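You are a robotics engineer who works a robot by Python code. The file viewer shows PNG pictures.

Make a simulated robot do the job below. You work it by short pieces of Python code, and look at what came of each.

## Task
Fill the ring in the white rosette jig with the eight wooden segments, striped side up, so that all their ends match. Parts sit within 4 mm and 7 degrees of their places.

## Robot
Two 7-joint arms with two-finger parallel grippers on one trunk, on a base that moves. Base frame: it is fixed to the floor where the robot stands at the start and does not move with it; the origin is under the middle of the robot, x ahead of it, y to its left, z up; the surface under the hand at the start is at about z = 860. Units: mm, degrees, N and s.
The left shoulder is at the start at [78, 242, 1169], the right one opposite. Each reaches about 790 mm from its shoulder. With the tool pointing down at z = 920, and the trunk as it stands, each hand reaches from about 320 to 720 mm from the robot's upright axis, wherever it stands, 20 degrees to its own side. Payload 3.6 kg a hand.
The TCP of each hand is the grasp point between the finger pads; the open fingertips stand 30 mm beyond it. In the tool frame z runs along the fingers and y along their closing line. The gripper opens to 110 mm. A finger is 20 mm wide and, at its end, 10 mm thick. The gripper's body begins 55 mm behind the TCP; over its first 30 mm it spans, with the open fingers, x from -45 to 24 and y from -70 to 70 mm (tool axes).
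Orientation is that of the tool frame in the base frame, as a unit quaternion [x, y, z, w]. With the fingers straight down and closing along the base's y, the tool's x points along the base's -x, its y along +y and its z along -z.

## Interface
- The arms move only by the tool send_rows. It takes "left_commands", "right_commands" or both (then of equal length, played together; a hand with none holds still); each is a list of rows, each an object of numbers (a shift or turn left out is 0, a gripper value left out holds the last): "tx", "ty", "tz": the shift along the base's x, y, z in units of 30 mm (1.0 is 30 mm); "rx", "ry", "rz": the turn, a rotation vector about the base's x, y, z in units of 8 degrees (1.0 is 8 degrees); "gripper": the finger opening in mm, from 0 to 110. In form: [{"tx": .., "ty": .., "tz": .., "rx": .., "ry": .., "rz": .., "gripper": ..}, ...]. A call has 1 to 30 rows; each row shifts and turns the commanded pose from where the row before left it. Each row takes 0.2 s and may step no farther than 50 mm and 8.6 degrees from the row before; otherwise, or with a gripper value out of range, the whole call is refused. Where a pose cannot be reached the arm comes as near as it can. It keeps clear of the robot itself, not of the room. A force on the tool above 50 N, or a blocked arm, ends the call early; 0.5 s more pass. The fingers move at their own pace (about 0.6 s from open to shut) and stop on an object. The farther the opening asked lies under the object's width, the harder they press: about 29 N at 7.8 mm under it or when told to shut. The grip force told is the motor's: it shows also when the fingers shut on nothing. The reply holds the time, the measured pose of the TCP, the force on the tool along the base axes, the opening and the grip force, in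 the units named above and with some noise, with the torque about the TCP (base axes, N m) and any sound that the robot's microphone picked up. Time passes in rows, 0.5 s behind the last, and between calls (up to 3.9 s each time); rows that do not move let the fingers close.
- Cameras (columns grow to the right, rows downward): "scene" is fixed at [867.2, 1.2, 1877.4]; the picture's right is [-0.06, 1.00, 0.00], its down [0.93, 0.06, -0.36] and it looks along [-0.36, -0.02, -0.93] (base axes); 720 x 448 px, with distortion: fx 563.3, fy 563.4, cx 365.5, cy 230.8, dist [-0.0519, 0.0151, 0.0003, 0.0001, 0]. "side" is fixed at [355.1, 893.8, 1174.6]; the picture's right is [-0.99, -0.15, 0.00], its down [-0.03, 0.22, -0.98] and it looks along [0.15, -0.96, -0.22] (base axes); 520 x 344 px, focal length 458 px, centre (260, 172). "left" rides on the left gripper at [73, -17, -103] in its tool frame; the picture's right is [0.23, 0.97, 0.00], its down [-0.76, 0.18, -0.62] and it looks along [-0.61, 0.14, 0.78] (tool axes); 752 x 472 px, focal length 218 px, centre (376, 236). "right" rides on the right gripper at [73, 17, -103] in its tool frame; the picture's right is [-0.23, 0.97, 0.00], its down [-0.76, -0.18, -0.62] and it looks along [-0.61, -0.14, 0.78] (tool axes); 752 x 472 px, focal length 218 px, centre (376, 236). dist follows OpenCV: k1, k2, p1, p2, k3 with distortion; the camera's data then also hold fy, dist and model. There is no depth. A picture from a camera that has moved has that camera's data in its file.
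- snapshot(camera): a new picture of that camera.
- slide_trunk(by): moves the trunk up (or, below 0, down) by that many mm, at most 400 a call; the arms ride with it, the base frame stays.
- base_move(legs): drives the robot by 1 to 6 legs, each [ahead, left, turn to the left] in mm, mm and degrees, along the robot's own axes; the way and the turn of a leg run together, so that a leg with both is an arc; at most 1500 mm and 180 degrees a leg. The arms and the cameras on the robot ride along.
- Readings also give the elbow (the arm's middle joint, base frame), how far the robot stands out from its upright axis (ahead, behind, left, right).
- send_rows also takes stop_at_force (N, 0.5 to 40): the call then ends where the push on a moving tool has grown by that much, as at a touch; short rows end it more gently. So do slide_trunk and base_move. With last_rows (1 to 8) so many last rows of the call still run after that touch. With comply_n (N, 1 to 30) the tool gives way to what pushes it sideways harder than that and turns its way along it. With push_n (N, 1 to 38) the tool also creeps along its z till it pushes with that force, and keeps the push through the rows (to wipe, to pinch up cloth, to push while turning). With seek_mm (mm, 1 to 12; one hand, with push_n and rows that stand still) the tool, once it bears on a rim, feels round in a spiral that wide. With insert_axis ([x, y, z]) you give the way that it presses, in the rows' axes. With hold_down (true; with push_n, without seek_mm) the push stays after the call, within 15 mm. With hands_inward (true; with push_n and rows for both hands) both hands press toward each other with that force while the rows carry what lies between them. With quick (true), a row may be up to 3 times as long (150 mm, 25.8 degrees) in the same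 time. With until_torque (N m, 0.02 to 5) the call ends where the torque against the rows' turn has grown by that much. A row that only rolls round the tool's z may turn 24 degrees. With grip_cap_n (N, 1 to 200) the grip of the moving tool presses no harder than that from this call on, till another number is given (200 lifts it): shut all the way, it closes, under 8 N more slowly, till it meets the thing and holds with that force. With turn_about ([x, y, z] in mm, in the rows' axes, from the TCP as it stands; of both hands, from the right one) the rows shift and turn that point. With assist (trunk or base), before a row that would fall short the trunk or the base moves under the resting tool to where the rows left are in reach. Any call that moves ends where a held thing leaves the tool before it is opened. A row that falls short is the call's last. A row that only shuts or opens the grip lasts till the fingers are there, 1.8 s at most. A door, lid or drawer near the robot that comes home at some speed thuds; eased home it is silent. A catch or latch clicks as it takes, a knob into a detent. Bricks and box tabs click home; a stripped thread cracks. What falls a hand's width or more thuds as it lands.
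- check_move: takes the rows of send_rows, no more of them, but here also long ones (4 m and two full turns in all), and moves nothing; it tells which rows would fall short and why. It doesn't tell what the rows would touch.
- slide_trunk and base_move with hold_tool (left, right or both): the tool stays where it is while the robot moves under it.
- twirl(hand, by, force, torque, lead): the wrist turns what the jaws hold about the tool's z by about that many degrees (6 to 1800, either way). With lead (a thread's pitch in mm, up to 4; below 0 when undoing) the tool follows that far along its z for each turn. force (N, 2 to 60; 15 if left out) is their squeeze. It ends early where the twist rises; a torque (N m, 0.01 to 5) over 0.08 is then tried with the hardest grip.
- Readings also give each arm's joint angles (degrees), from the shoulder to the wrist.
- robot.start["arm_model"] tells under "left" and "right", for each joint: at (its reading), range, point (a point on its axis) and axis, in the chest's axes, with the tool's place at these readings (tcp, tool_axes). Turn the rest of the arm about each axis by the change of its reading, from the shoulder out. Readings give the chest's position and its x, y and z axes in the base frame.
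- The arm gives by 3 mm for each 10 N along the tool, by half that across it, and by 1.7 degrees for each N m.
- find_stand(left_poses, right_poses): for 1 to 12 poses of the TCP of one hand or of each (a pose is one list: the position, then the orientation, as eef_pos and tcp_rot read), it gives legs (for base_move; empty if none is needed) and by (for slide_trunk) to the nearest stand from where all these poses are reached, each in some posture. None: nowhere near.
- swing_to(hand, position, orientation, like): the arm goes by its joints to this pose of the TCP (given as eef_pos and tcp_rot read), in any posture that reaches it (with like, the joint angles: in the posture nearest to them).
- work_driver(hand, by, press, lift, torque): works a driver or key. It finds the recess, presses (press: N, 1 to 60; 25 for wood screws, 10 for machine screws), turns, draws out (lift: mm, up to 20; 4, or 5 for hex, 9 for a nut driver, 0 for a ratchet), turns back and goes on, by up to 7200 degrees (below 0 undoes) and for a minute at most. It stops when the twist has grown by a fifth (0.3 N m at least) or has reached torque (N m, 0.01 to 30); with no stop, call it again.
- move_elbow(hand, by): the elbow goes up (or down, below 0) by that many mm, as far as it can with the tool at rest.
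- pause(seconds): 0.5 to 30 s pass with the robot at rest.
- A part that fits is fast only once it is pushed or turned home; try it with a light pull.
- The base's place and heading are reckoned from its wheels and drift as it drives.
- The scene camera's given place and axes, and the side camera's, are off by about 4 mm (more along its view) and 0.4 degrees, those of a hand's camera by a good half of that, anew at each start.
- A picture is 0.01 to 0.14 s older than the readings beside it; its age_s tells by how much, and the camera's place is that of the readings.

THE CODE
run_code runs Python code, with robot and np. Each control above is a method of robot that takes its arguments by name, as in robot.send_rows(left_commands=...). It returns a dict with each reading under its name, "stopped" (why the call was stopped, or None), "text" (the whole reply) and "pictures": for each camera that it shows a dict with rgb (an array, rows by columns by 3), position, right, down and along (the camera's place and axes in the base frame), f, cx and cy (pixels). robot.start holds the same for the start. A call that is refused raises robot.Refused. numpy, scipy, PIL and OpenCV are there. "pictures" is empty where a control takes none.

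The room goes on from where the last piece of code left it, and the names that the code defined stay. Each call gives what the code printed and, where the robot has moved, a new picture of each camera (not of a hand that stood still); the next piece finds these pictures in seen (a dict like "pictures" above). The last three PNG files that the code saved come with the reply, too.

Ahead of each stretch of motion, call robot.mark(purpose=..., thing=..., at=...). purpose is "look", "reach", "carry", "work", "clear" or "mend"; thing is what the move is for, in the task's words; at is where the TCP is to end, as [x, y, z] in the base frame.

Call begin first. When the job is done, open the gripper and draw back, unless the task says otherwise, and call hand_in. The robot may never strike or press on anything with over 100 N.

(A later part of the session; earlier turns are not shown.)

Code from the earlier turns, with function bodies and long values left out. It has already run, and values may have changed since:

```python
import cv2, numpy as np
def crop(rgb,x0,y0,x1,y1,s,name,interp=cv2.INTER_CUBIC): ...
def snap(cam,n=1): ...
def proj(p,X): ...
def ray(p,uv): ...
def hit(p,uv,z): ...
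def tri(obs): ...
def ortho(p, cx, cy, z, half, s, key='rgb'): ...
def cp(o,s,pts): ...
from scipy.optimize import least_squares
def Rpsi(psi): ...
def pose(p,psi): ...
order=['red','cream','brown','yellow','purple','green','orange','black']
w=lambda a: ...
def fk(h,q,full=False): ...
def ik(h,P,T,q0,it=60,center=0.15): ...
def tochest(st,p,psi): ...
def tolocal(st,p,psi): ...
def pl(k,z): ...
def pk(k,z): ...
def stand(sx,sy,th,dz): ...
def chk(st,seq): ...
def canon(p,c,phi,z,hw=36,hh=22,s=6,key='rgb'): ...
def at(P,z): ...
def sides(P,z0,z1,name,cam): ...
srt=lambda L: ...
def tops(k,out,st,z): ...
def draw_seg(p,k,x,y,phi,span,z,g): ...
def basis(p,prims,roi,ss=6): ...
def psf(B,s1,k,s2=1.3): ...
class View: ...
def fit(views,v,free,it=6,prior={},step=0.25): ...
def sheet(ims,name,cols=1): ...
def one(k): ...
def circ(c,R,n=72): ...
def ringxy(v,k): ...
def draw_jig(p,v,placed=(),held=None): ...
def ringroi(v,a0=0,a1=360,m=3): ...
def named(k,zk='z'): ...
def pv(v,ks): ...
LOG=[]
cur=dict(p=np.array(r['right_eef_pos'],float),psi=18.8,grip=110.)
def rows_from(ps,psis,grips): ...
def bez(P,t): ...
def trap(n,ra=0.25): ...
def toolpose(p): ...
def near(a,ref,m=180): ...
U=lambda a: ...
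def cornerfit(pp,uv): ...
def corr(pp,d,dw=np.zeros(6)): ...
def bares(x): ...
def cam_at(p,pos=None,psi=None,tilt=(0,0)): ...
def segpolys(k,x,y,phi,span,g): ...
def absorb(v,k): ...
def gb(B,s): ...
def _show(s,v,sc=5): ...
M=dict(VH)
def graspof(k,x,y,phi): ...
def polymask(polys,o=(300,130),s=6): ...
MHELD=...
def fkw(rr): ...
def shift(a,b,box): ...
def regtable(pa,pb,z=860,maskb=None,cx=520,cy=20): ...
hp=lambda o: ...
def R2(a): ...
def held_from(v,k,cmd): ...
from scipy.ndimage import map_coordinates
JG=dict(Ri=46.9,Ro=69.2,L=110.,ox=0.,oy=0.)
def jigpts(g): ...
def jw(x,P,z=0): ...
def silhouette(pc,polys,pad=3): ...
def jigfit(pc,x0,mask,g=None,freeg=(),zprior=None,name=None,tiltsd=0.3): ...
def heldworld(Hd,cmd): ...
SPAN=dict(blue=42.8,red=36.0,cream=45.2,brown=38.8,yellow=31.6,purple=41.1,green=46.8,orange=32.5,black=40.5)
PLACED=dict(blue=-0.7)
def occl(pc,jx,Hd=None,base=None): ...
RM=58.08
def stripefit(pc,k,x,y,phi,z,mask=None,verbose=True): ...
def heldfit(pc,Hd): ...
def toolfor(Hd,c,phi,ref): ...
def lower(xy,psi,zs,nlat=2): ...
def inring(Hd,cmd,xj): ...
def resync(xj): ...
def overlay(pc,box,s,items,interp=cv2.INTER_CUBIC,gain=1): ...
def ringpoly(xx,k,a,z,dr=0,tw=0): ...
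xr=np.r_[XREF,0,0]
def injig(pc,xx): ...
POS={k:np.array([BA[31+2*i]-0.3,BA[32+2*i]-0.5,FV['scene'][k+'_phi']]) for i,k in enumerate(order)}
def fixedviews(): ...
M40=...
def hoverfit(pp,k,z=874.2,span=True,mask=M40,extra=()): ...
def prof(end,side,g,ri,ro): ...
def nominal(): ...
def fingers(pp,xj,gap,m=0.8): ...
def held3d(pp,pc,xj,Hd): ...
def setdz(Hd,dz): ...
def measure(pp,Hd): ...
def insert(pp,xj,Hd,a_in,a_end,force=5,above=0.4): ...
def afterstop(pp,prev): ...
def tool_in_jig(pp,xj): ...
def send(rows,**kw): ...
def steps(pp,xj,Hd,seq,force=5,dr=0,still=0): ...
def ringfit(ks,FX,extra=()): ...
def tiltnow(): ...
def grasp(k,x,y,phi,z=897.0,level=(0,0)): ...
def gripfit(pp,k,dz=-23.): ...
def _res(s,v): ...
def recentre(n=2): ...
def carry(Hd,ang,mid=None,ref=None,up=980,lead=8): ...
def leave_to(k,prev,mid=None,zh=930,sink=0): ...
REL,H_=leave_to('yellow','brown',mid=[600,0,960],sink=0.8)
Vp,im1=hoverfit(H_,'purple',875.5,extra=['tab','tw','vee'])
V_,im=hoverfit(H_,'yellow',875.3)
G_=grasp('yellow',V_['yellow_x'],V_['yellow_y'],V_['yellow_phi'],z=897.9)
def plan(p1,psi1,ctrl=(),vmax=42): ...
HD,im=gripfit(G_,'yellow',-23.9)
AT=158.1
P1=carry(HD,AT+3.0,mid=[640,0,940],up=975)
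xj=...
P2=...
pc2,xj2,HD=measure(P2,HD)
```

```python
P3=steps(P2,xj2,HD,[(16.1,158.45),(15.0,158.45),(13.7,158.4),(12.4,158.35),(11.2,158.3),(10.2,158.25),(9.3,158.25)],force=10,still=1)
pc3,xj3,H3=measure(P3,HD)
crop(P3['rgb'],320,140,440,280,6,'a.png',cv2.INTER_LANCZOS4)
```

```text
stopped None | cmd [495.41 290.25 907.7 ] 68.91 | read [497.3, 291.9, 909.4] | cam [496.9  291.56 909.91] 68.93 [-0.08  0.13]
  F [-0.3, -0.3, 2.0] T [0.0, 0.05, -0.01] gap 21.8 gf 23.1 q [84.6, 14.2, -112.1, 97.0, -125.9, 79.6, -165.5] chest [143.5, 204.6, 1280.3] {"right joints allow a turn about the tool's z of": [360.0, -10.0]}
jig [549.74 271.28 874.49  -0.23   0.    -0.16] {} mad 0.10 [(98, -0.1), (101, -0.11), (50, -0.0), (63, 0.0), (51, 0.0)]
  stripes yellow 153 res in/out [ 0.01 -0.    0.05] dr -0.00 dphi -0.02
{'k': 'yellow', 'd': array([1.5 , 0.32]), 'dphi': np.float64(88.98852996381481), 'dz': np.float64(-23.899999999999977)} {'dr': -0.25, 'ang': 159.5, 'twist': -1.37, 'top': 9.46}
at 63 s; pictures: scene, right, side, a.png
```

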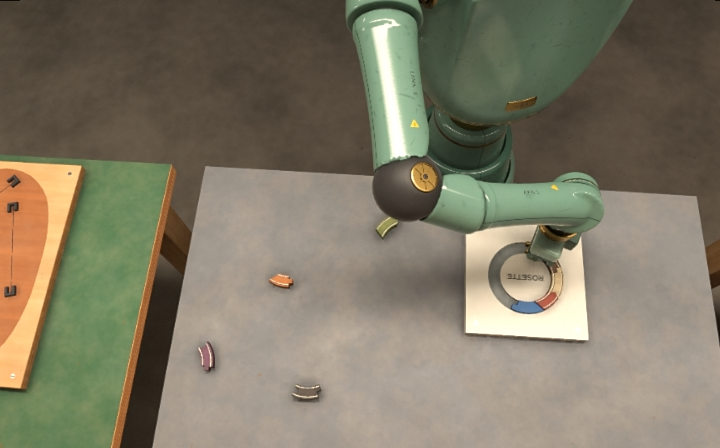

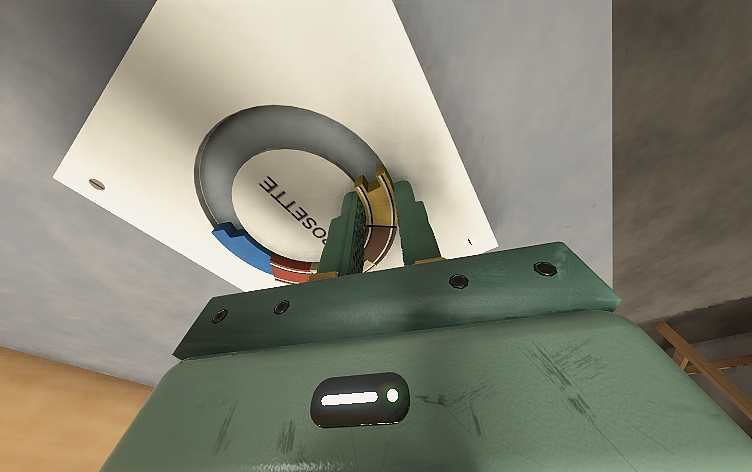

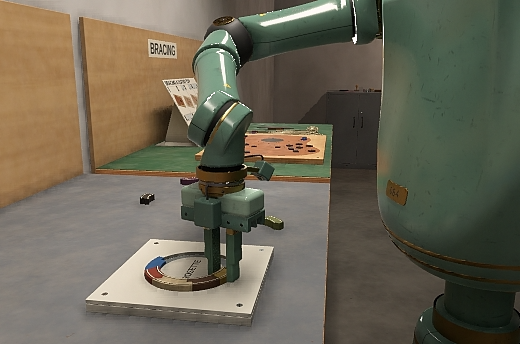

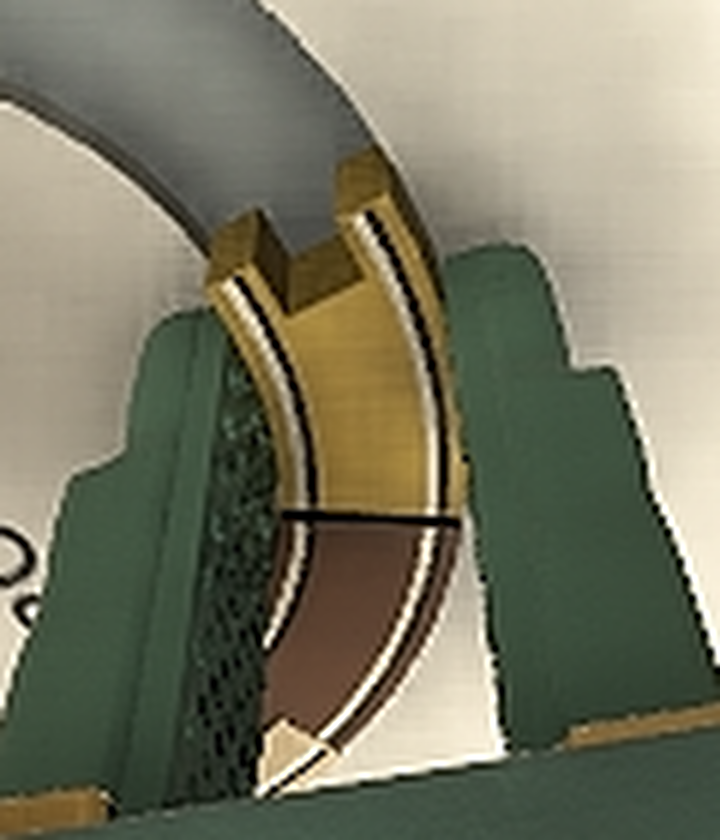

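```python
P4=steps(P3,xj3,H3,[(9.6,158.6),(9.6,157.8)],force=None,still=1)
pc4,xj4,H4=measure(P4,H3)
crop(P4['rgb'],320,140,440,280,6,'a.png',cv2.INTER_LANCZOS4)
```

```text
stopped None | cmd [495.8  291.94 907.84] 68.58 | read [497.2, 294.4, 909.4] | cam [497.18 293.21 910.95] 68.43 [-0.13  0.16]
  F [0.2, -0.2, -0.9] T [0.0, 0.04, 0.01] gap 21.8 gf 23.2 q [84.5, 13.9, -111.9, 96.5, -125.7, 79.7, -165.3] chest [143.5, 204.5, 1280.3] {"right joints allow a turn about the tool's z of": [360.0, -10.0]}
jig [549.5  271.22 874.65  -0.16   0.04  -0.19] {} mad 0.10 [(99, -0.01), (102, -0.1), (50, 0.0), (62, -0.0), (51, 0.01)]
  stripes yellow 153 res in/out [ 0.01 -0.01  0.05] dr -0.00 dphi 0.01
{'k': 'yellow', 'd': array([1.5 , 0.31]), 'dphi': np.float64(88.99912176606705), 'dz': np.float64(-23.899999999999977)} {'dr': -0.2, 'ang': 157.57, 'twist': 0.16, 'top': 9.46}
at 64 s; pictures: scene, side, a.png
```

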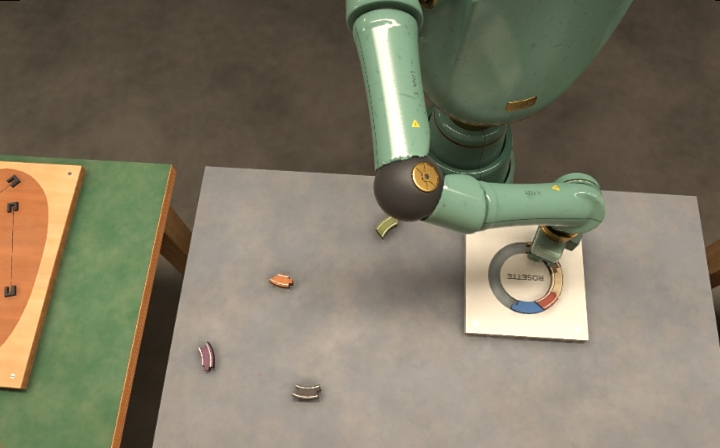

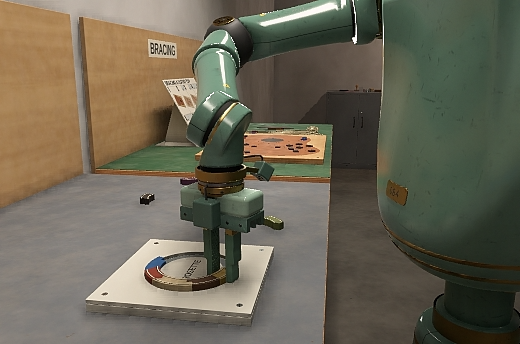

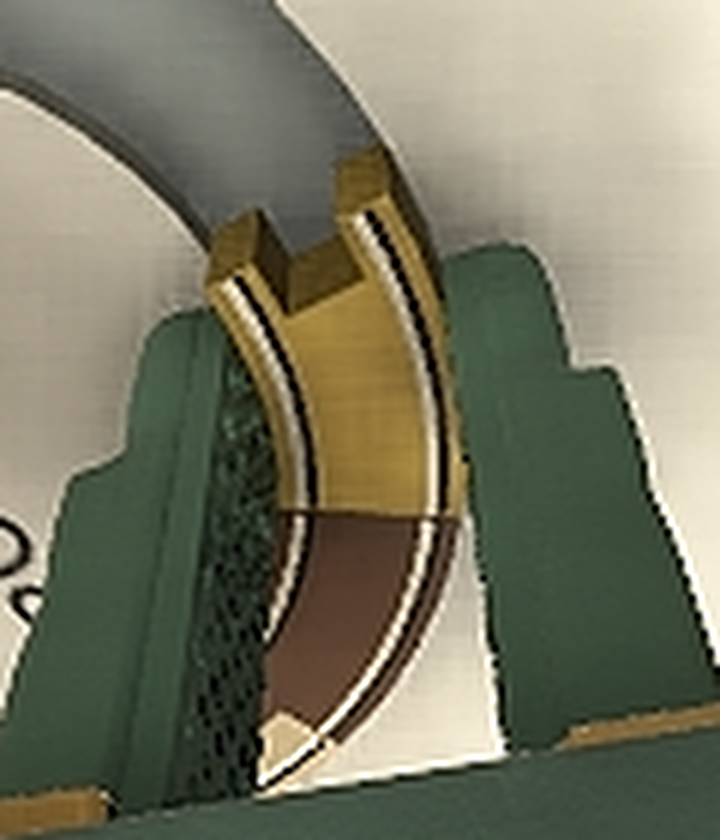

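```python
def leave_to(k,prev,mid=None,zh=930,sink=0,wmax=8.5):
    xy,psi=graspof(k,*POS[k]); p0=cur['p']-[0,0,sink]
    ctrl=[[p0[0],p0[1],985]]+([mid] if mid is not None else [])+[[*xy,zh+35 if mid is None else zh+15]]
    C=bez([p0,*ctrl,[*xy,zh]],np.linspace(0,1,400)); s=np.r_[0,np.cumsum(np.linalg.norm(np.diff(C,axis=0),axis=1))]; dpsi=psi-cur['psi']
    for n in range(6,31):
        ps=np.stack([np.interp(trap(n)*s[-1],s,C[:,j]) for j in range(3)],1); i0=int(np.argmax(ps[:,2]>p0[2]+9)); u=np.r_[np.zeros(i0),trap(n-i0,0.25 if abs(dpsi)<100 else 0.13)]
        if np.linalg.norm(np.diff(ps,axis=0),axis=1).max()<=42 and np.abs(dpsi*np.diff(u)).max()<=wmax: break
    rows=rows_from(ps,cur['psi']+dpsi*u,None); rows+=[{}]*(len(rows)<30)
    t=robot.check_move(right_commands=rows)['text']; print(len(rows),np.round(ps[:5]-p0,1).tolist(),t)
    if not t.startswith('every'): return None,None
    robot.mark(purpose='clear',thing=prev+' wooden segment',at=[float(a) for a in p0])
    q=send(([dict(tz=-sink/30)] if sink else [])+[dict(gripper=40)])
    robot.mark(purpose='reach',thing=k+' wooden segment',at=[float(xy[0]),float(xy[1]),897])
    return q,send(rows,**(dict(quick=True) if wmax>8.6 else {}))
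PLACED['yellow']=157.6; resync(xj4)
REL,H_=leave_to('purple','yellow',mid=[630,20,960],wmax=12)
V_,im=hoverfit(H_,'purple')
FX=fixedviews(); ringfit(['cream','brown','yellow'],FX); sheet([im],'a.png')
```

```text
26 [[0.0, 0.0, 0.0], [0.1, -0.1, 2.8], [1.1, -2.3, 10.7], [5.0, -10.4, 21.2], [12.2, -25.7, 30.6]] every row is in reach
stopped None | cmd [496.97 290.06 908.46] 68.54 | read [497.0, 294.9, 909.4] | cam [496.89 293.67 910.88] 68.43 [-0.15  0.21]
  F [0.2, 0.1, -0.3] T [0.01, -0.03, 0.02] gap 39.8 gf 0.0 q [84.5, 13.8, -111.9, 96.5, -125.6, 79.7, -165.3] chest [143.6, 204.6, 1280.3] {'left_mean force': [0.24, 0.33, 0.14], 'right_mean force': [-0.09, -0.19, -0.2], "right joints allow a turn about the tool's z of": [360.0, -10.0]}
stopped None | cmd [ 730.67 -297.23  930.  ] -161.9 | read [731.7, -294.0, 931.3] | cam [ 732.1  -292.95  932.22] -161.99 [-0.31  0.06]
  F [-0.3, 0.2, 0.1] T [-0.03, 0.03, 0.0] gap 39.8 gf 0.0 q [70.5, 64.4, -87.9, 39.3, -105.2, 82.8, -49.8] chest [143.7, 204.3, 1280.4] {"right joints allow a turn about the tool's z of": [220.0, -120.0]}
{'purple_x': 732.37, 'purple_y': -298.12, 'purple_phi': 107.08, 'purple_span': 39.68, 'sd': 7.44, 'rms': 5.26}
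jig [550.77 269.6  875.75  -0.14  -0.1   -0.01] {} mad 0.10 [(20, -0.1), (26, -0.1), (84, 0.0), (74, 0.0), (18, -0.02)]
{'cream_phi': 82.04, 'cream_dz': -0.35, 'cream_dr': 0.1, 'cream_dphi': 0.01, 'rms': 5.97}
{'brown_phi': 123.61, 'brown_dz': -0.13, 'brown_dr': 0.13, 'brown_dphi': 0.06, 'rms': 5.35}
{'yellow_phi': 157.62, 'yellow_dz': -0.4, 'yellow_dr': -0.0, 'yellow_dphi': 0.68, 'rms': 4.35}
at 70 s; pictures: scene, right, side, a.png
```

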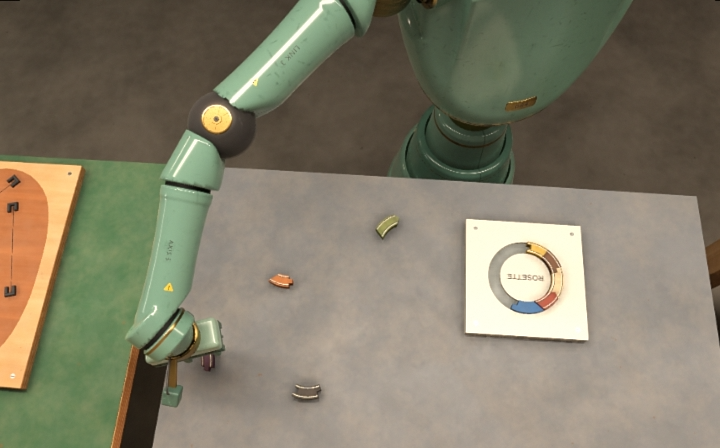

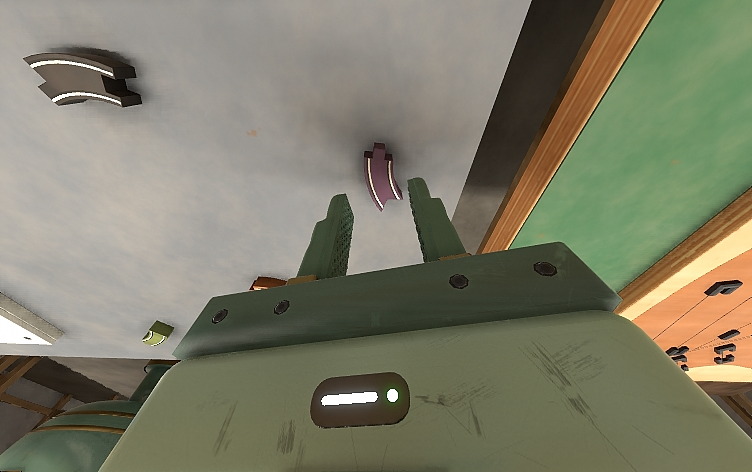

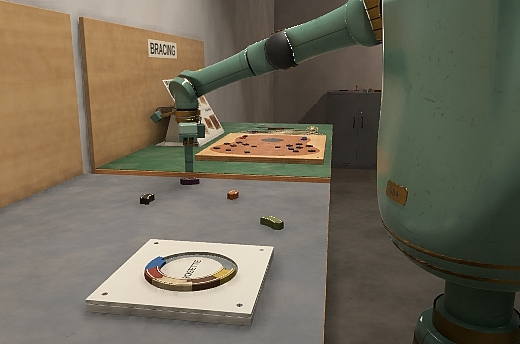

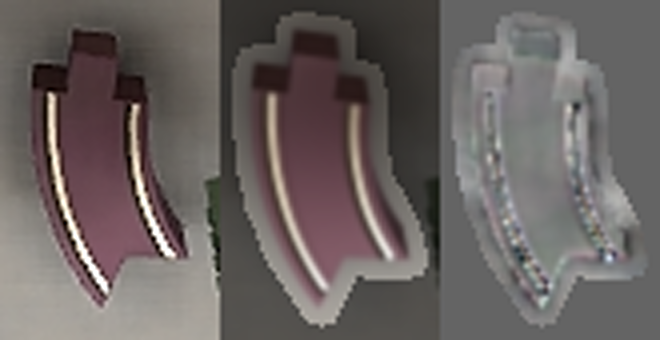

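```python
PLACED.update(cream=81.9,brown=123.6,yellow=157.6)
Vb,im1=hoverfit(H_,'black',873,extra=['tab','tw','step']); V_,im=hoverfit(H_,'purple',872.5)
G_=grasp('purple',V_['purple_x'],V_['purple_y'],V_['purple_phi'],z=895.2)
HD,im=gripfit(G_,'purple'); sheet([im,im1],'a.png')
```

```text
{'black_x': 780.36, 'black_y': -113.42, 'black_phi': 2.95, 'black_span': 39.98, 'sd': 7.51, 'tab': 3.35, 'tw': 4.49, 'step': 3.83, 'rms': 9.08}
{'purple_x': 731.59, 'purple_y': -298.18, 'purple_phi': 107.22, 'purple_span': 40.3, 'sd': 7.49, 'rms': 5.17}
stopped None | cmd [ 730.76 -298.92  895.2 ] -161.78 | read [729.1, -295.7, 895.5] | cam [ 731.28 -294.06  895.69] -162.05 [-0.25  0.12]
  F [0.0, 0.1, 0.9] T [-0.01, -0.01, 0.01] gap 21.7 gf 23.3 q [65.7, 58.9, -86.3, 29.7, -101.3, 79.3, -53.7] chest [143.6, 204.3, 1280.4] {"right joints allow a turn about the tool's z of": [220.0, -120.0]}
{'purple_x': 731.62, 'purple_y': -297.59, 'purple_phi': -254.27, 'purple_span': 40.9, 'rms': 6.88}
  stripes purple 175 res in/out [-0.1   0.11  0.14] dr -0.08 dphi -0.03
{'k': 'purple', 'd': array([-1.22, -0.92]), 'dphi': np.float64(-92.51948358939998), 'dz': np.float64(-23.0)}
at 72 s; pictures: scene, right, side, a.png
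```

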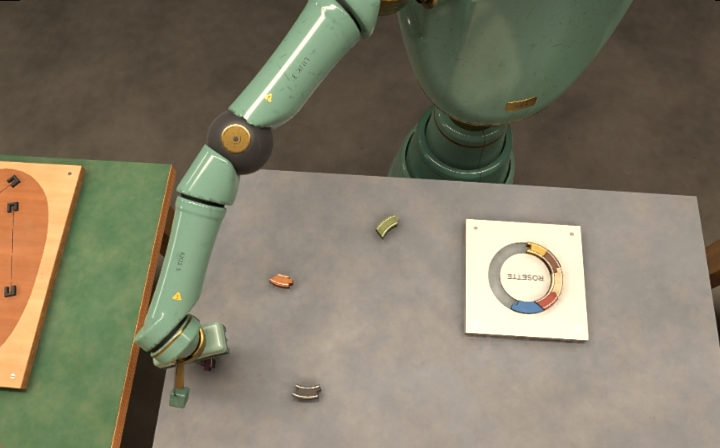

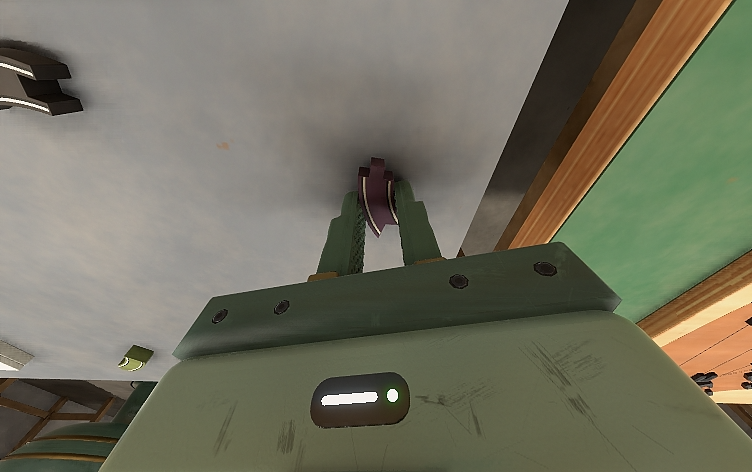

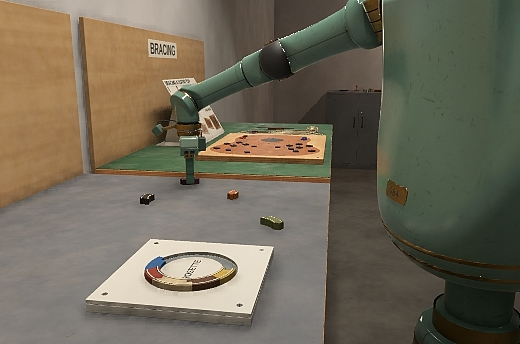

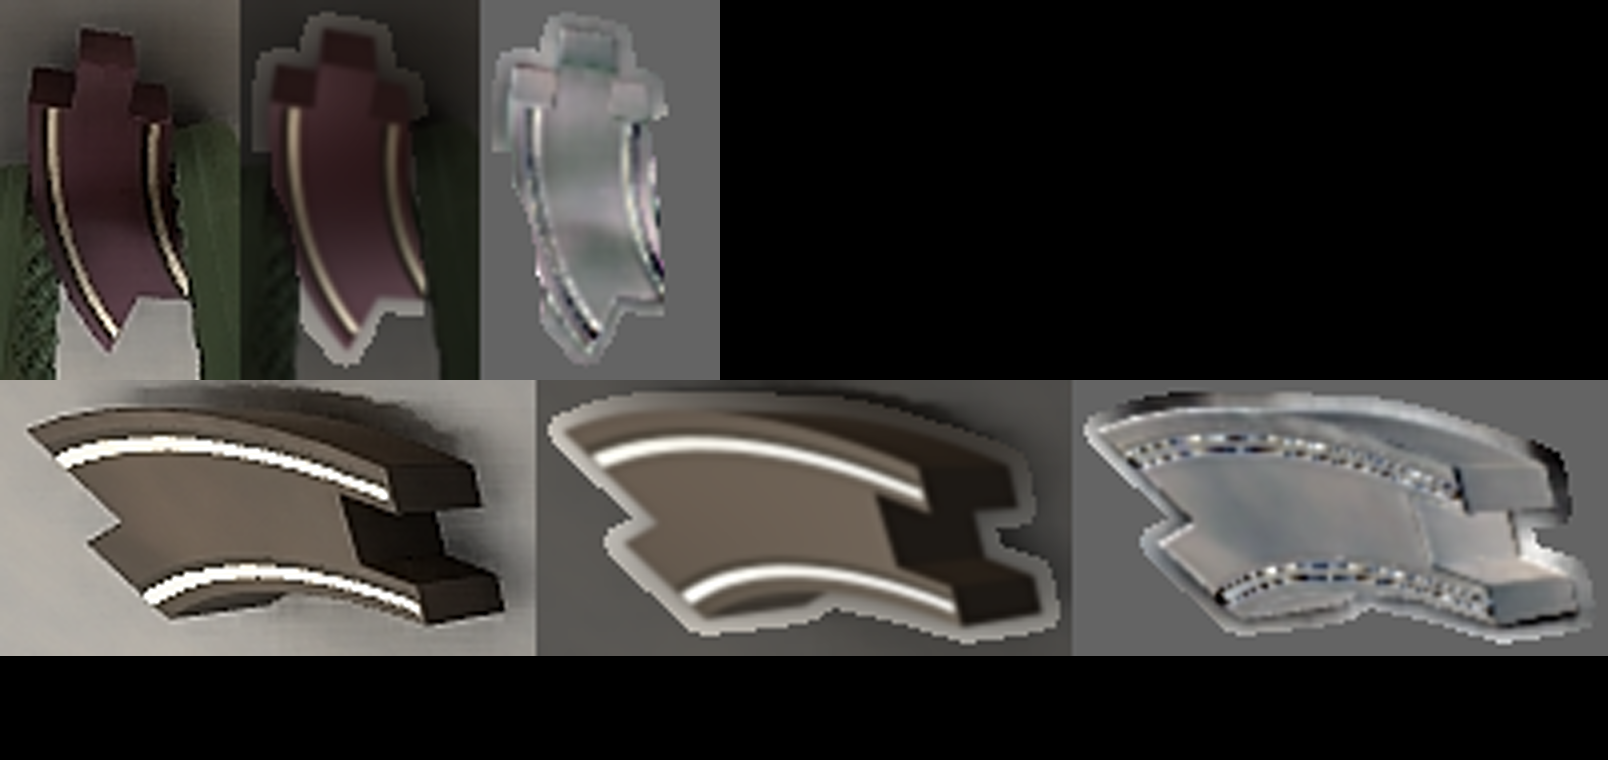

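```python
SPAN['black']=39.9; POS['black']=np.array([781.3,-112.6,3.0])
HD,im=gripfit(G_,'purple',-21.25); recentre()
AT=157.6+15.4+0.8+20.15; print(AT,nominal())
P1=carry(HD,AT+2.6,mid=[600,-20,950],up=975)
if P1:
    pc1,xj,HD=measure(P1,HD); sheet([held3d(P1,pc1,xj,HD)],'b.png'); crop(P1['rgb'],310,90,450,260,6,'a.png',cv2.INTER_LANCZOS4)
```

```text
{'purple_x': 732.53, 'purple_y': -297.6, 'purple_phi': -254.21, 'purple_span': 40.3, 'rms': 6.17}
  stripes purple 175 res in/out [-0.01  0.    0.12] dr -0.02 dphi 0.06
{'k': 'purple', 'd': array([-2.09, -0.69]), 'dphi': np.float64(-92.37283279898159), 'dz': np.float64(-21.25)}
recentre [0.38 1.7  0.88]
193.95000000000002 (0.97, {'red': 40.41, 'cream': 81.95, 'brown': 124.09, 'yellow': 158.91, 'purple': 195.42, 'green': 239.66, 'orange': 280.06, 'black': 317.27})
22 [[0.0, 0.0, 0.0], [-0.0, 0.0, 4.0], [-2.0, 4.0, 14.0], [-8.0, 17.0, 26.0], [-18.0, 40.0, 36.0]] every row is in reach
stopped None | cmd [496.24 251.19 924.35] -71.28 | read [496.0, 253.3, 923.9] | cam [494.86 254.48 924.28] -71.3 [0.22 0.24]
  F [-0.7, 0.3, 0.7] T [0.0, 0.01, -0.02] gap 21.7 gf 23.1 q [77.6, 24.0, -101.6, 105.9, -137.5, 91.6, -31.3] chest [143.6, 204.6, 1280.0] {"right joints allow a turn about the tool's z of": [220.0, -160.0]}
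jig [551.12 267.9  876.42  -0.23  -0.07  -0.08] {} mad 0.10 [(37, -0.2), (46, -0.1), (54, -0.0), (67, 0.0)]
  stripes purple 175 res in/out [-0.   -0.    0.11] dr -0.03 dphi -0.11
{'k': 'purple', 'd': array([-2.09, -0.66]), 'dphi': np.float64(-92.48283437045191), 'dz': np.float64(-21.25)} {'dr': 0.05, 'ang': 195.13, 'twist': 1.34, 'top': 26.74}
height scan (hand, side) {-1.5: (10.98, 8.85), -1: (10.75, 9.1), -0.5: (10.59, 9.89), 0: (10.51, 10.7), 0.5: (10.5, 11.56), 1: (10.56, 12.11), 1.5: (10.67, 12.31)}
at 77 s; pictures: scene, right, side, b.png, a.png
```

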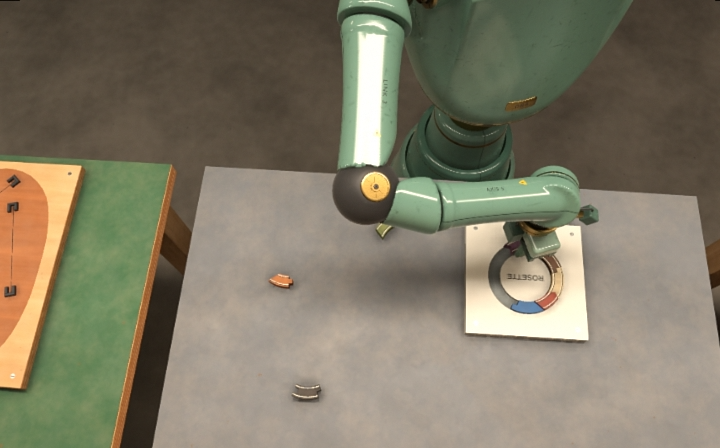

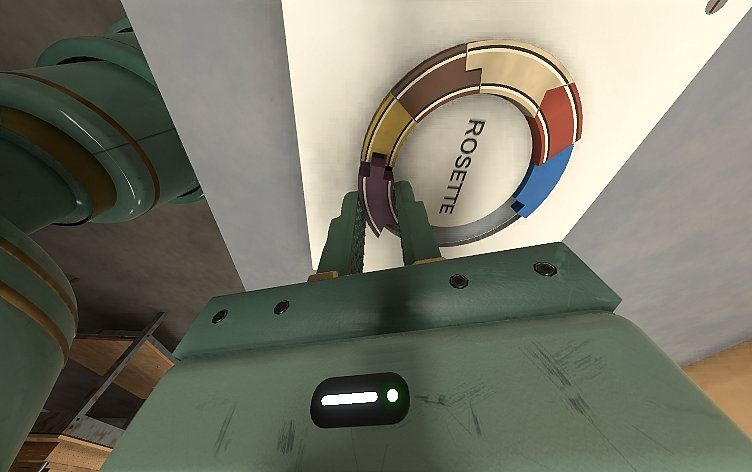

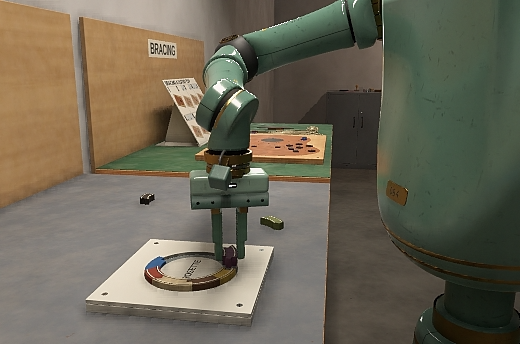

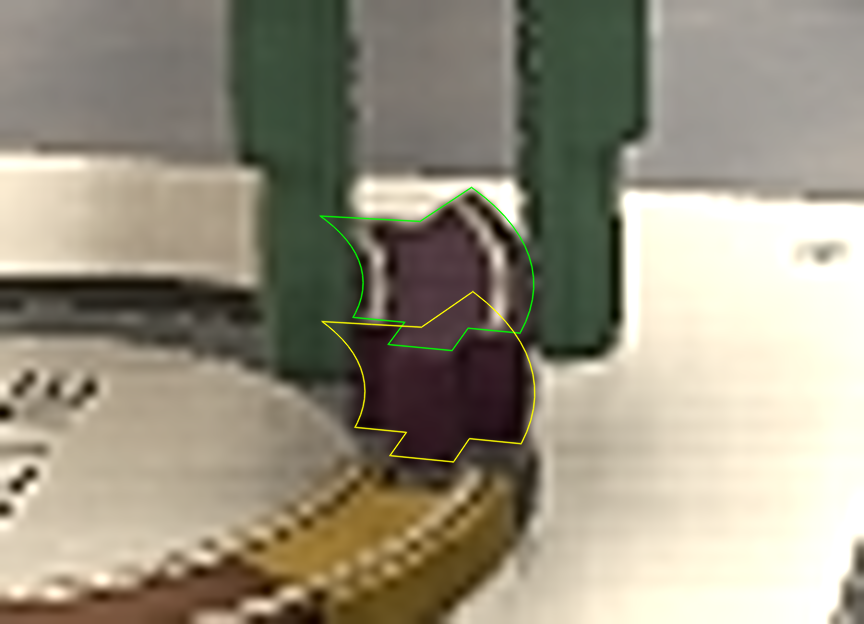

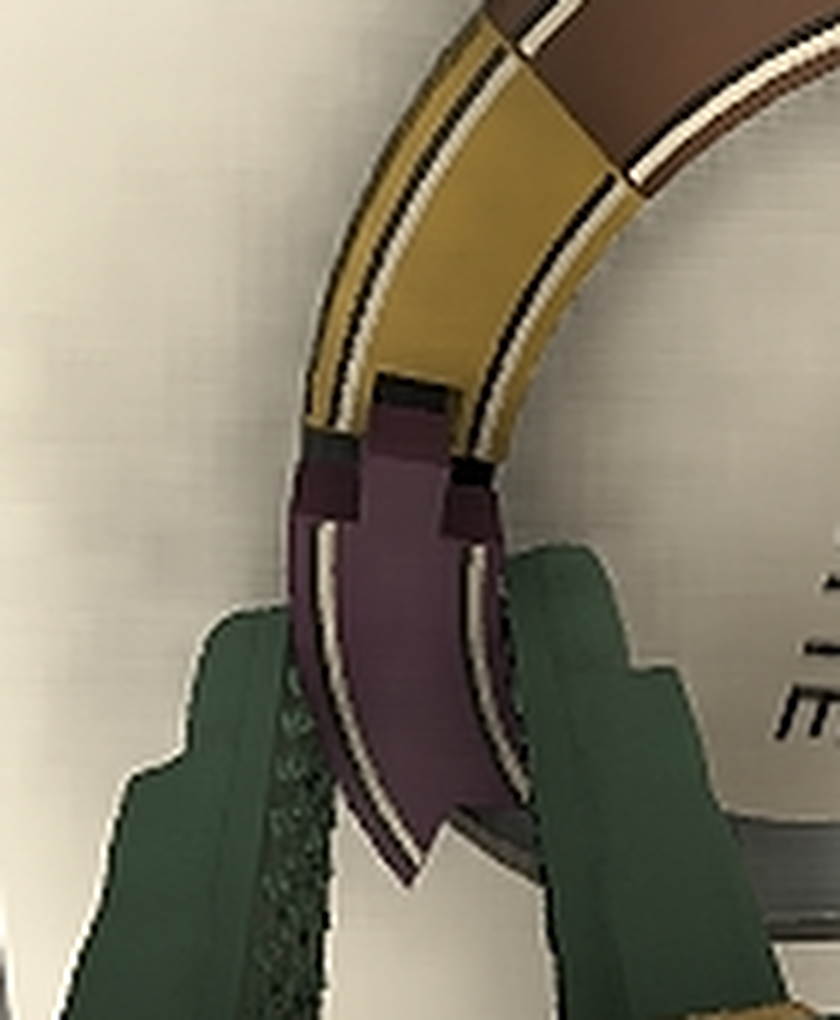

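```python
pcT=cam_at(LOG[2]); _pl=dict(PLACED); PLACED.clear(); PLACED['blue']=-0.11
xT,_=jigfit(pcT,xr,occl(pcT,xr,dict(k='red',d=np.array([0.5,0.4]),dphi=90,dz=-23))); PLACED.update(_pl)
def textimg(pj):
    o=ortho(pj,0,0,0,42,4,'rgbf').mean(2); bg=cv2.morphologyEx(gb(o,4),cv2.MORPH_CLOSE,np.ones((71,71),np.uint8)); return gb(np.clip(1-o/bg,-0.3,1),1.5)
TPL=textimg(injig(pcT,xT))
def textobs(pc,x,mask):
    pj=injig(pc,x); T=textimg(pj); mo=ortho(dict(pj,m=mask.astype(np.float32)),0,0,0,42,4,'m')>0.2; out=[]
    for yc in(-24,-8,8,24):
        r0,r1,c0,c1=168-32,168+32,168+4*yc-40,168+4*yc+40
        if mo[r0-4:r1+4,c0-4:c1+4].any(): continue
        R_=cv2.matchTemplate(T[r0-10:r1+10,c0-10:c1+10],TPL[r0:r1,c0:c1],cv2.TM_CCOEFF_NORMED); i,j=np.unravel_index(R_.argmax(),R_.shape)
        if R_.max()<0.8 or min(i,j)<1 or max(i,j)>19: continue
        sub=lambda a,b,c:0.5*(a-c)/(a-2*b+c); d=np.array([i-10+sub(*R_[i-1:i+2,j]),j-10+sub(*R_[i,j-1:j+2])])/4
        out.append(([0,yc,0],proj(pj,[d[0],yc+d[1],0])))
    return out
def jigfit(pc,x0,mask,g=None,tiltsd=0.3):
    g=JG; x=np.array(x0,float); Y=gb(pc['rgbf']@np.array([.5,.4,.1],np.float32),0.6); Hh,Ww=Y.shape; P,N,kind,ang=jigpts(g)
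    mk=cv2.dilate(mask.astype(np.uint8),np.ones((5,5),np.uint8))>0; tx=[]
    for rng in (7,4,2,1.5):
        W=jw(x,P); uv=proj(pc,W); tv=proj(pc,jw(x,P+0.1*N[:,::-1]*[-1,1]))-uv; nv=tv[:,::-1]*[1,-1]; nv/=np.linalg.norm(nv,axis=1)[:,None]
        nv*=np.sign(((proj(pc,jw(x,P+0.1*N))-uv)*nv).sum(1))[:,None]
        ok=(uv[:,0]>9)&(uv[:,0]<Ww-10)&(uv[:,1]>9)&(uv[:,1]<Hh-10)&((W-pc['position'])@pc['along']>20); ok[ok]&=~mk[np.round(uv[ok,1]).astype(int),np.round(uv[ok,0]).astype(int)]
        s=np.arange(-rng-0.5,rng+0.51,0.1); Q=uv[:,None]+s[None,:,None]*nv[:,None]; I=map_coordinates(Y,[Q[...,1],Q[...,0]],order=3,mode='nearest')
        D=I[:,:-10]-I[:,10:]; j=D.argmax(1); ok&=(D.max(1)>10)&(j>0)&(j<D.shape[1]-1); E=uv+s[5:-5][j][:,None]*nv
        if 'cmd' in pc and rng<5: tx=textobs(pc,x,mask)
        def f(y):
            r_=((proj(pc,jw(y,P[ok]))-E[ok])*nv[ok]).sum(1)
            t_=np.tile((proj(pc,jw(y,np.array([t[0] for t in tx],float)))-[t[1] for t in tx]).ravel(),12) if tx else []
            return np.r_[r_,t_,0.3*y[4:6]/tiltsd]
        so=least_squares(f,x,loss='soft_l1' if rng>3 else 'cauchy',f_scale=0.3); x=so.x
    n=ok.sum(); r_=so.fun[:n]; print('jig',x.round(2),'mad %.2f'%np.median(np.abs(r_)),[int((kind[ok]==i).sum()) for i in range(6)],'text',so.fun[n:n+2*len(tx)].round(2))
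    return x,g
pc1,xj,HD=measure(P1,HD)
def nbfit(pc,xj,k,Hd=None,base=MHELD):
    pj=injig(pc,xj); mk=base.copy()
    if Hd:
        hx,hy,hphi,hz=heldworld(Hd,pc['cmd']); mk|=silhouette(pc,[P for pr in draw_seg(pc,Hd['k'],hx,hy,hphi,SPAN[Hd['k']],hz,M) for P in pr[0]],1)
    c=RM*U(PLACED[k]); v=dict(M,z=9.2,h=9.2,**{k+'_x':c[0],k+'_y':c[1],k+'_phi':PLACED[k],k+'_span':SPAN[k],k+'_e0':0,k+'_e1':0})
    o=stripefit(pj,k,*c,PLACED[k],9.2,mask=mk,verbose=False); a=np.degrees(np.arctan2(o[1],o[0]))%360
    u=dict(M,jx=0,jy=0,jz=0)
    for q in PLACED: u.update({q+'_phi':PLACED[q],q+'_span':SPAN[q],q+'_dz':-0.2,q+'_dr':0,q+'_dphi':0,q+'_e0':0,q+'_e1':0})
    u[k+'_dr']=np.hypot(*o[:2])-RM; u[k+'_dphi']=near(o[2]-a,0,360); i=order.index(k); nb=[q for q in order[max(0,i-1):i+2] if q in PLACED]
    vw=View(pj,lambda p,v:draw_jig(p,v,nb),u,mask=mk,pad=1,ss=8,roif=ringroi(u,PLACED[k]-SPAN[k]/2-9,PLACED[k]+SPAN[k]/2+9,1)); u=fit([vw],u,[q+'_phi' for q in nb],5,step=0.2)
    print('  seated',k,'ang %.2f dr %.2f twist %.2f'%(u[k+'_phi'],u[k+'_dr'],u[k+'_dphi'])); return u[k+'_phi'],u[k+'_dr'],u[k+'_dphi']
for k in ['red','cream','brown','yellow']: nbfit(pc1,xj,k,HD)
```

```text
jig [550.59 269.69 875.16  -0.34   0.03   0.09] {} mad 0.10 [(157, -0.0), (164, -0.0), (31, 0.01), (47, -0.01), (65, 0.0), (37, 0.0)]
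jig [551.29 268.13 876.62  -0.21  -0.06   0.09] mad 0.10 [38, 47, 54, 0, 67, 0] text [-0.09  0.04 -0.04  0.04  0.   -0.01  0.05 -0.05]
  stripes purple 175 res in/out [-0.  -0.   0.1] dr -0.00 dphi 0.00
{'k': 'purple', 'd': array([-2.09, -0.66]), 'dphi': np.float64(-92.47854382555661), 'dz': np.float64(-21.25)} {'dr': 0.27, 'ang': 195.29, 'twist': 1.17, 'top': 26.38}
  seated red ang 40.23 dr -0.11 twist -0.13
  seated cream ang 81.89 dr -0.05 twist 0.02
  seated brown ang 123.59 dr 0.01 twist -0.07
  seated yellow ang 157.66 dr 0.09 twist 0.34
at 77 s; pictures: none, as the robot has not moved
```

```python
PLACED.update(red=40.3,cream=81.9,brown=123.6,yellow=157.66)
P2=steps(P1,xj,HD,[(26.0,195.25),(25.2,195.2),(23.9,195.15),(22.4,195.1),(20.7,195.05),(19.0,195.0),(17.7,194.95),(16.7,194.9)],force=8)
pc2,xj2,HD=measure(P2,HD); crop(P2['rgb'],310,90,450,260,5,'a.png',cv2.INTER_LANCZOS4)
```

```text
stopped None | cmd [496.35 251.61 914.67] -72.83 | read [495.1, 253.1, 913.9] | cam [495.08 254.57 914.46] -72.85 [0.25 0.24]
  F [0.9, -0.1, 1.0] T [0.0, 0.01, -0.01] gap 21.6 gf 22.4 q [76.4, 23.8, -101.8, 104.9, -138.2, 90.9, -29.9] chest [143.6, 204.6, 1280.0] {"right joints allow a turn about the tool's z of": [220.0, -160.0]}
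jig [551.41 268.94 876.52  -0.28  -0.03   0.03] mad 0.10 [22, 48, 51, 0, 62, 0] text [-0.1   0.06 -0.04  0.03 -0.   -0.    0.05 -0.04]
  stripes purple 175 res in/out [-0.01 -0.    0.12] dr -0.00 dphi -0.02
{'k': 'purple', 'd': array([-2.09, -0.65]), 'dphi': np.float64(-92.49750646536799), 'dz': np.float64(-21.25)} {'dr': 0.33, 'ang': 195.71, 'twist': -0.76, 'top': 16.87}
at 79 s; pictures: scene, right, side, a.png
```

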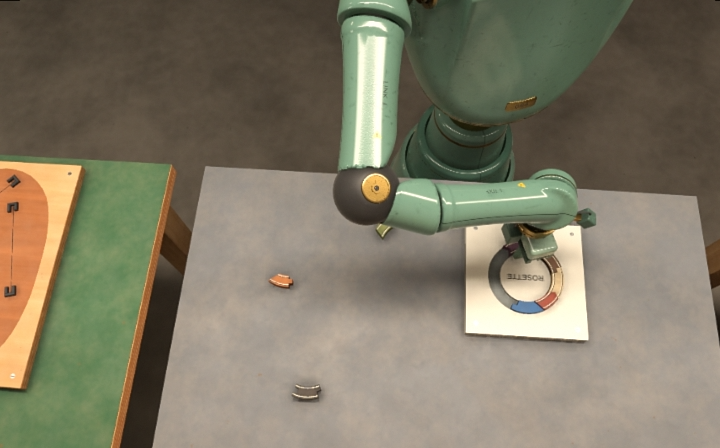

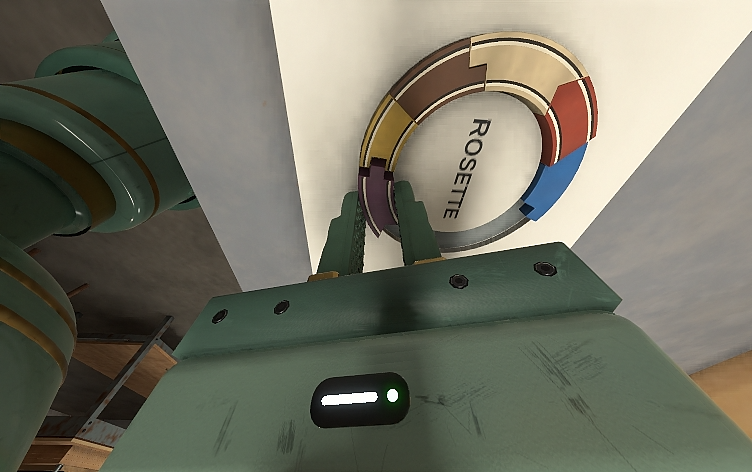

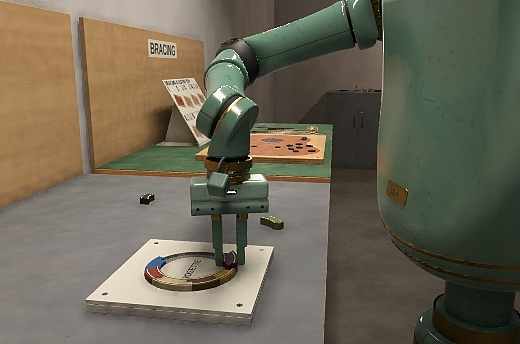

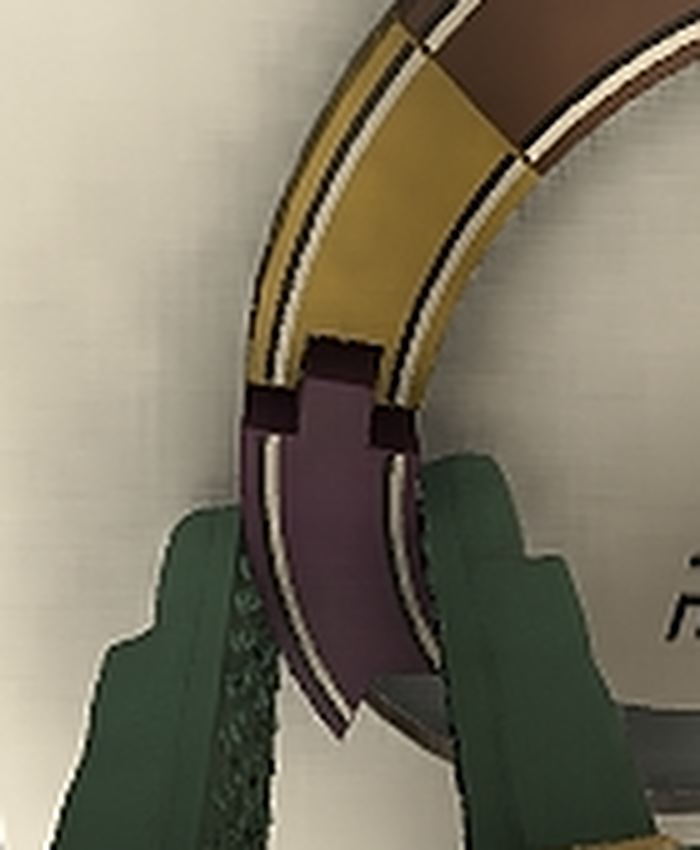

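```python
AT=194.0
P3=steps(P2,xj2,HD,[(16.3,195.1),(15.3,194.8),(14.0,194.5),(12.7,194.2),(11.5,AT),(10.5,AT-0.1),(9.7,AT-0.1)],force=10,still=1)
pc3,xj3,H3=measure(P3,HD); nbfit(pc3,xj3,'yellow',H3)
crop(P3['rgb'],310,90,450,260,5,'a.png',cv2.INTER_LANCZOS4)
```

```text
stopped None | cmd [496.17 253.45 907.5 ] -73.88 | read [494.5, 254.9, 908.0] | cam [495.79 256.31 909.14] -73.75 [-0.03  0.03]
  F [-0.9, -2.3, 3.3] T [-0.09, 0.13, 0.03] gap 21.6 gf 22.9 q [75.7, 23.2, -102.1, 103.9, -138.8, 90.7, -29.1] chest [143.3, 204.4, 1280.1] {"right joints allow a turn about the tool's z of": [220.0, -160.0]}
jig [551.21 269.25 875.16  -0.38   0.14   0.22] mad 0.10 [17, 47, 48, 0, 61, 0] text [-0.09  0.06 -0.02  0.02  0.    0.    0.04 -0.02]
  stripes purple 175 res in/out [ 0.   -0.01  0.12] dr 0.01 dphi -0.05
{'k': 'purple', 'd': array([-2.09, -0.66]), 'dphi': np.float64(-92.55081964658186), 'dz': np.float64(-21.25)} {'dr': -0.12, 'ang': 194.34, 'twist': -0.39, 'top': 10.91}
  seated yellow ang 157.71 dr 0.07 twist 0.59
at 80 s; pictures: scene, right, side, a.png
```

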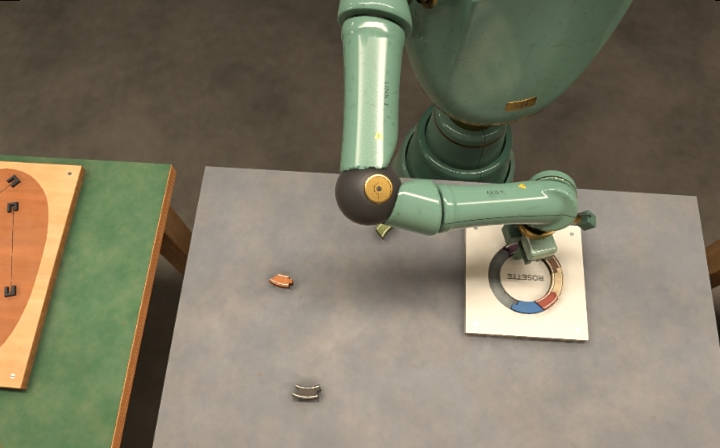

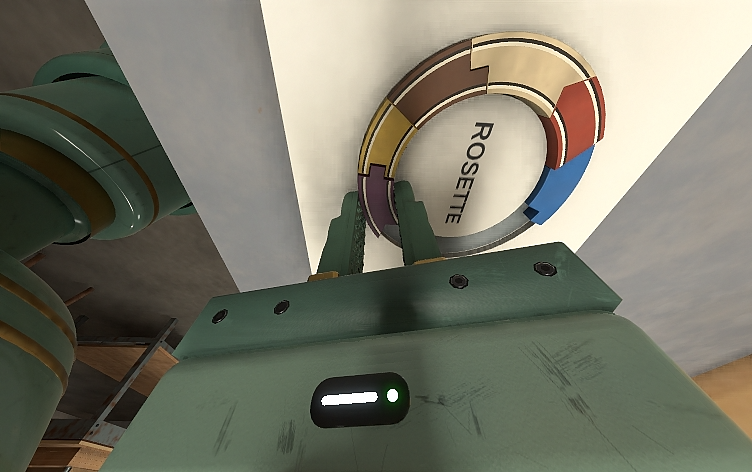

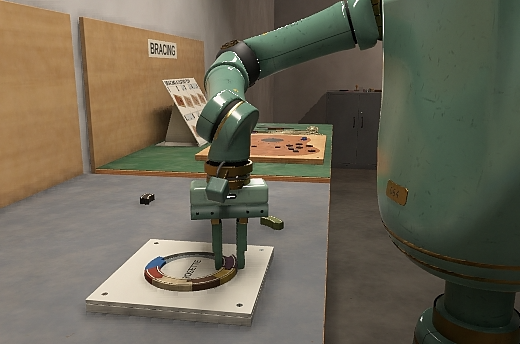

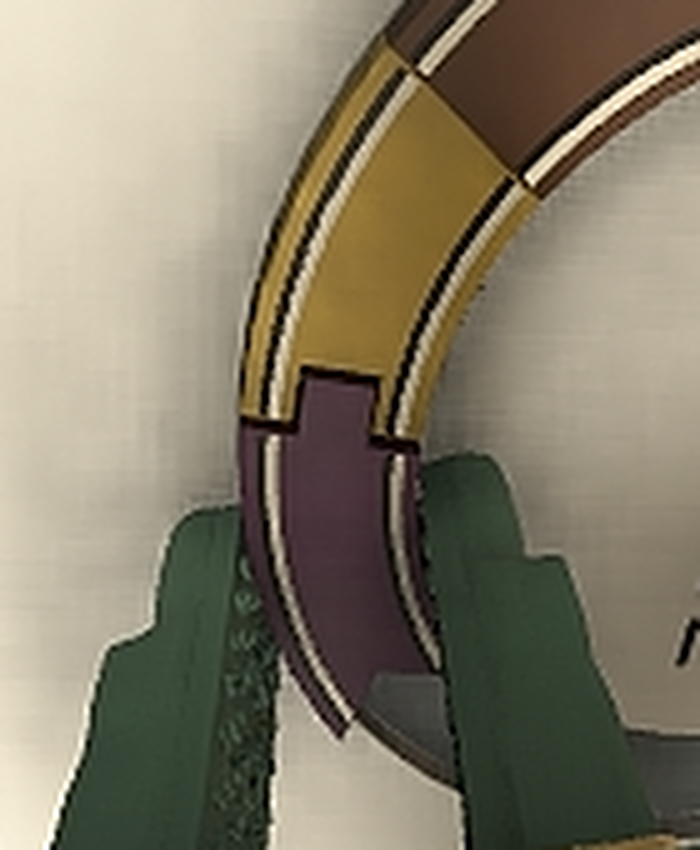

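```python
PLACED['purple']=194.4; resync(xj3)
REL,H_=leave_to('green','purple',zh=927)
V_,im=hoverfit(H_,'green')
FX=fixedviews(); ringfit(['yellow','purple'],FX)
pr_=cam_at(REL); xr_,_=jigfit(pr_,xr,occl(pr_,xr,None,M40)); nbfit(pr_,xr_,'purple',None,M40)
sheet([im],'a.png'); crop(REL['rgb'],310,90,450,260,5,'b.png',cv2.INTER_LANCZOS4)
```

```text
10 [[0.0, 0.0, 0.0], [-0.2, -1.2, 9.1], [-2.5, -17.6, 30.4], [-7.9, -55.5, 45.7], [-13.7, -96.0, 51.4]] every row is in reach
stopped None | cmd [495.66 253.32 907.27] -73.7 | read [495.3, 255.2, 909.0] | cam [496.3  256.48 909.16] -73.74 [-0.05  0.03]
  F [0.1, 0.4, 1.4] T [0.0, 0.01, -0.03] gap 39.7 gf 0.0 q [75.7, 23.2, -102.1, 103.9, -138.8, 90.7, -29.1] chest [143.6, 204.5, 1280.0] {'left_mean force': [0.03, -0.48, -0.28], 'right_mean force': [0.14, -0.1, 1.5], "right joints allow a turn about the tool's z of": [220.0, -160.0]}
stopped None | cmd [460.53   6.9  927.  ] -44.8 | read [459.3, 9.3, 925.6] | cam [458.6   10.49 927.24] -44.82 [0.31 0.02]
  F [0.9, -0.7, -0.2] T [0.02, 0.01, 0.01] gap 39.7 gf 0.0 q [83.1, 71.3, -118.3, 137.2, -145.6, 79.6, -65.6] chest [143.5, 204.3, 1280.0] {"right joints allow a turn about the tool's z of": [250.0, -120.0]}
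{'green_x': 460.18, 'green_y': 6.87, 'green_phi': -136.38, 'green_span': 46.06, 'sd': 7.46, 'rms': 5.39}
jig [550.82 269.43 875.61  -0.15  -0.12  -0.04] mad 0.10 [20, 27, 84, 74, 0, 18] text []
{'yellow_phi': 157.98, 'yellow_dz': -0.35, 'yellow_dr': -0.03, 'yellow_dphi': 1.57, 'rms': 4.68}
{'purple_phi': 194.65, 'purple_dz': -0.25, 'purple_dr': -0.07, 'purple_dphi': -0.03, 'rms': 4.97}
jig [550.08 269.11 874.95  -0.22   0.19   0.2 ] mad 0.10 [30, 35, 48, 0, 49, 0] text [-0.04  0.02 -0.    0.  ]
  seated purple ang 194.72 dr 0.24 twist -0.02
at 84 s; pictures: scene, right, side, a.png, b.png
```

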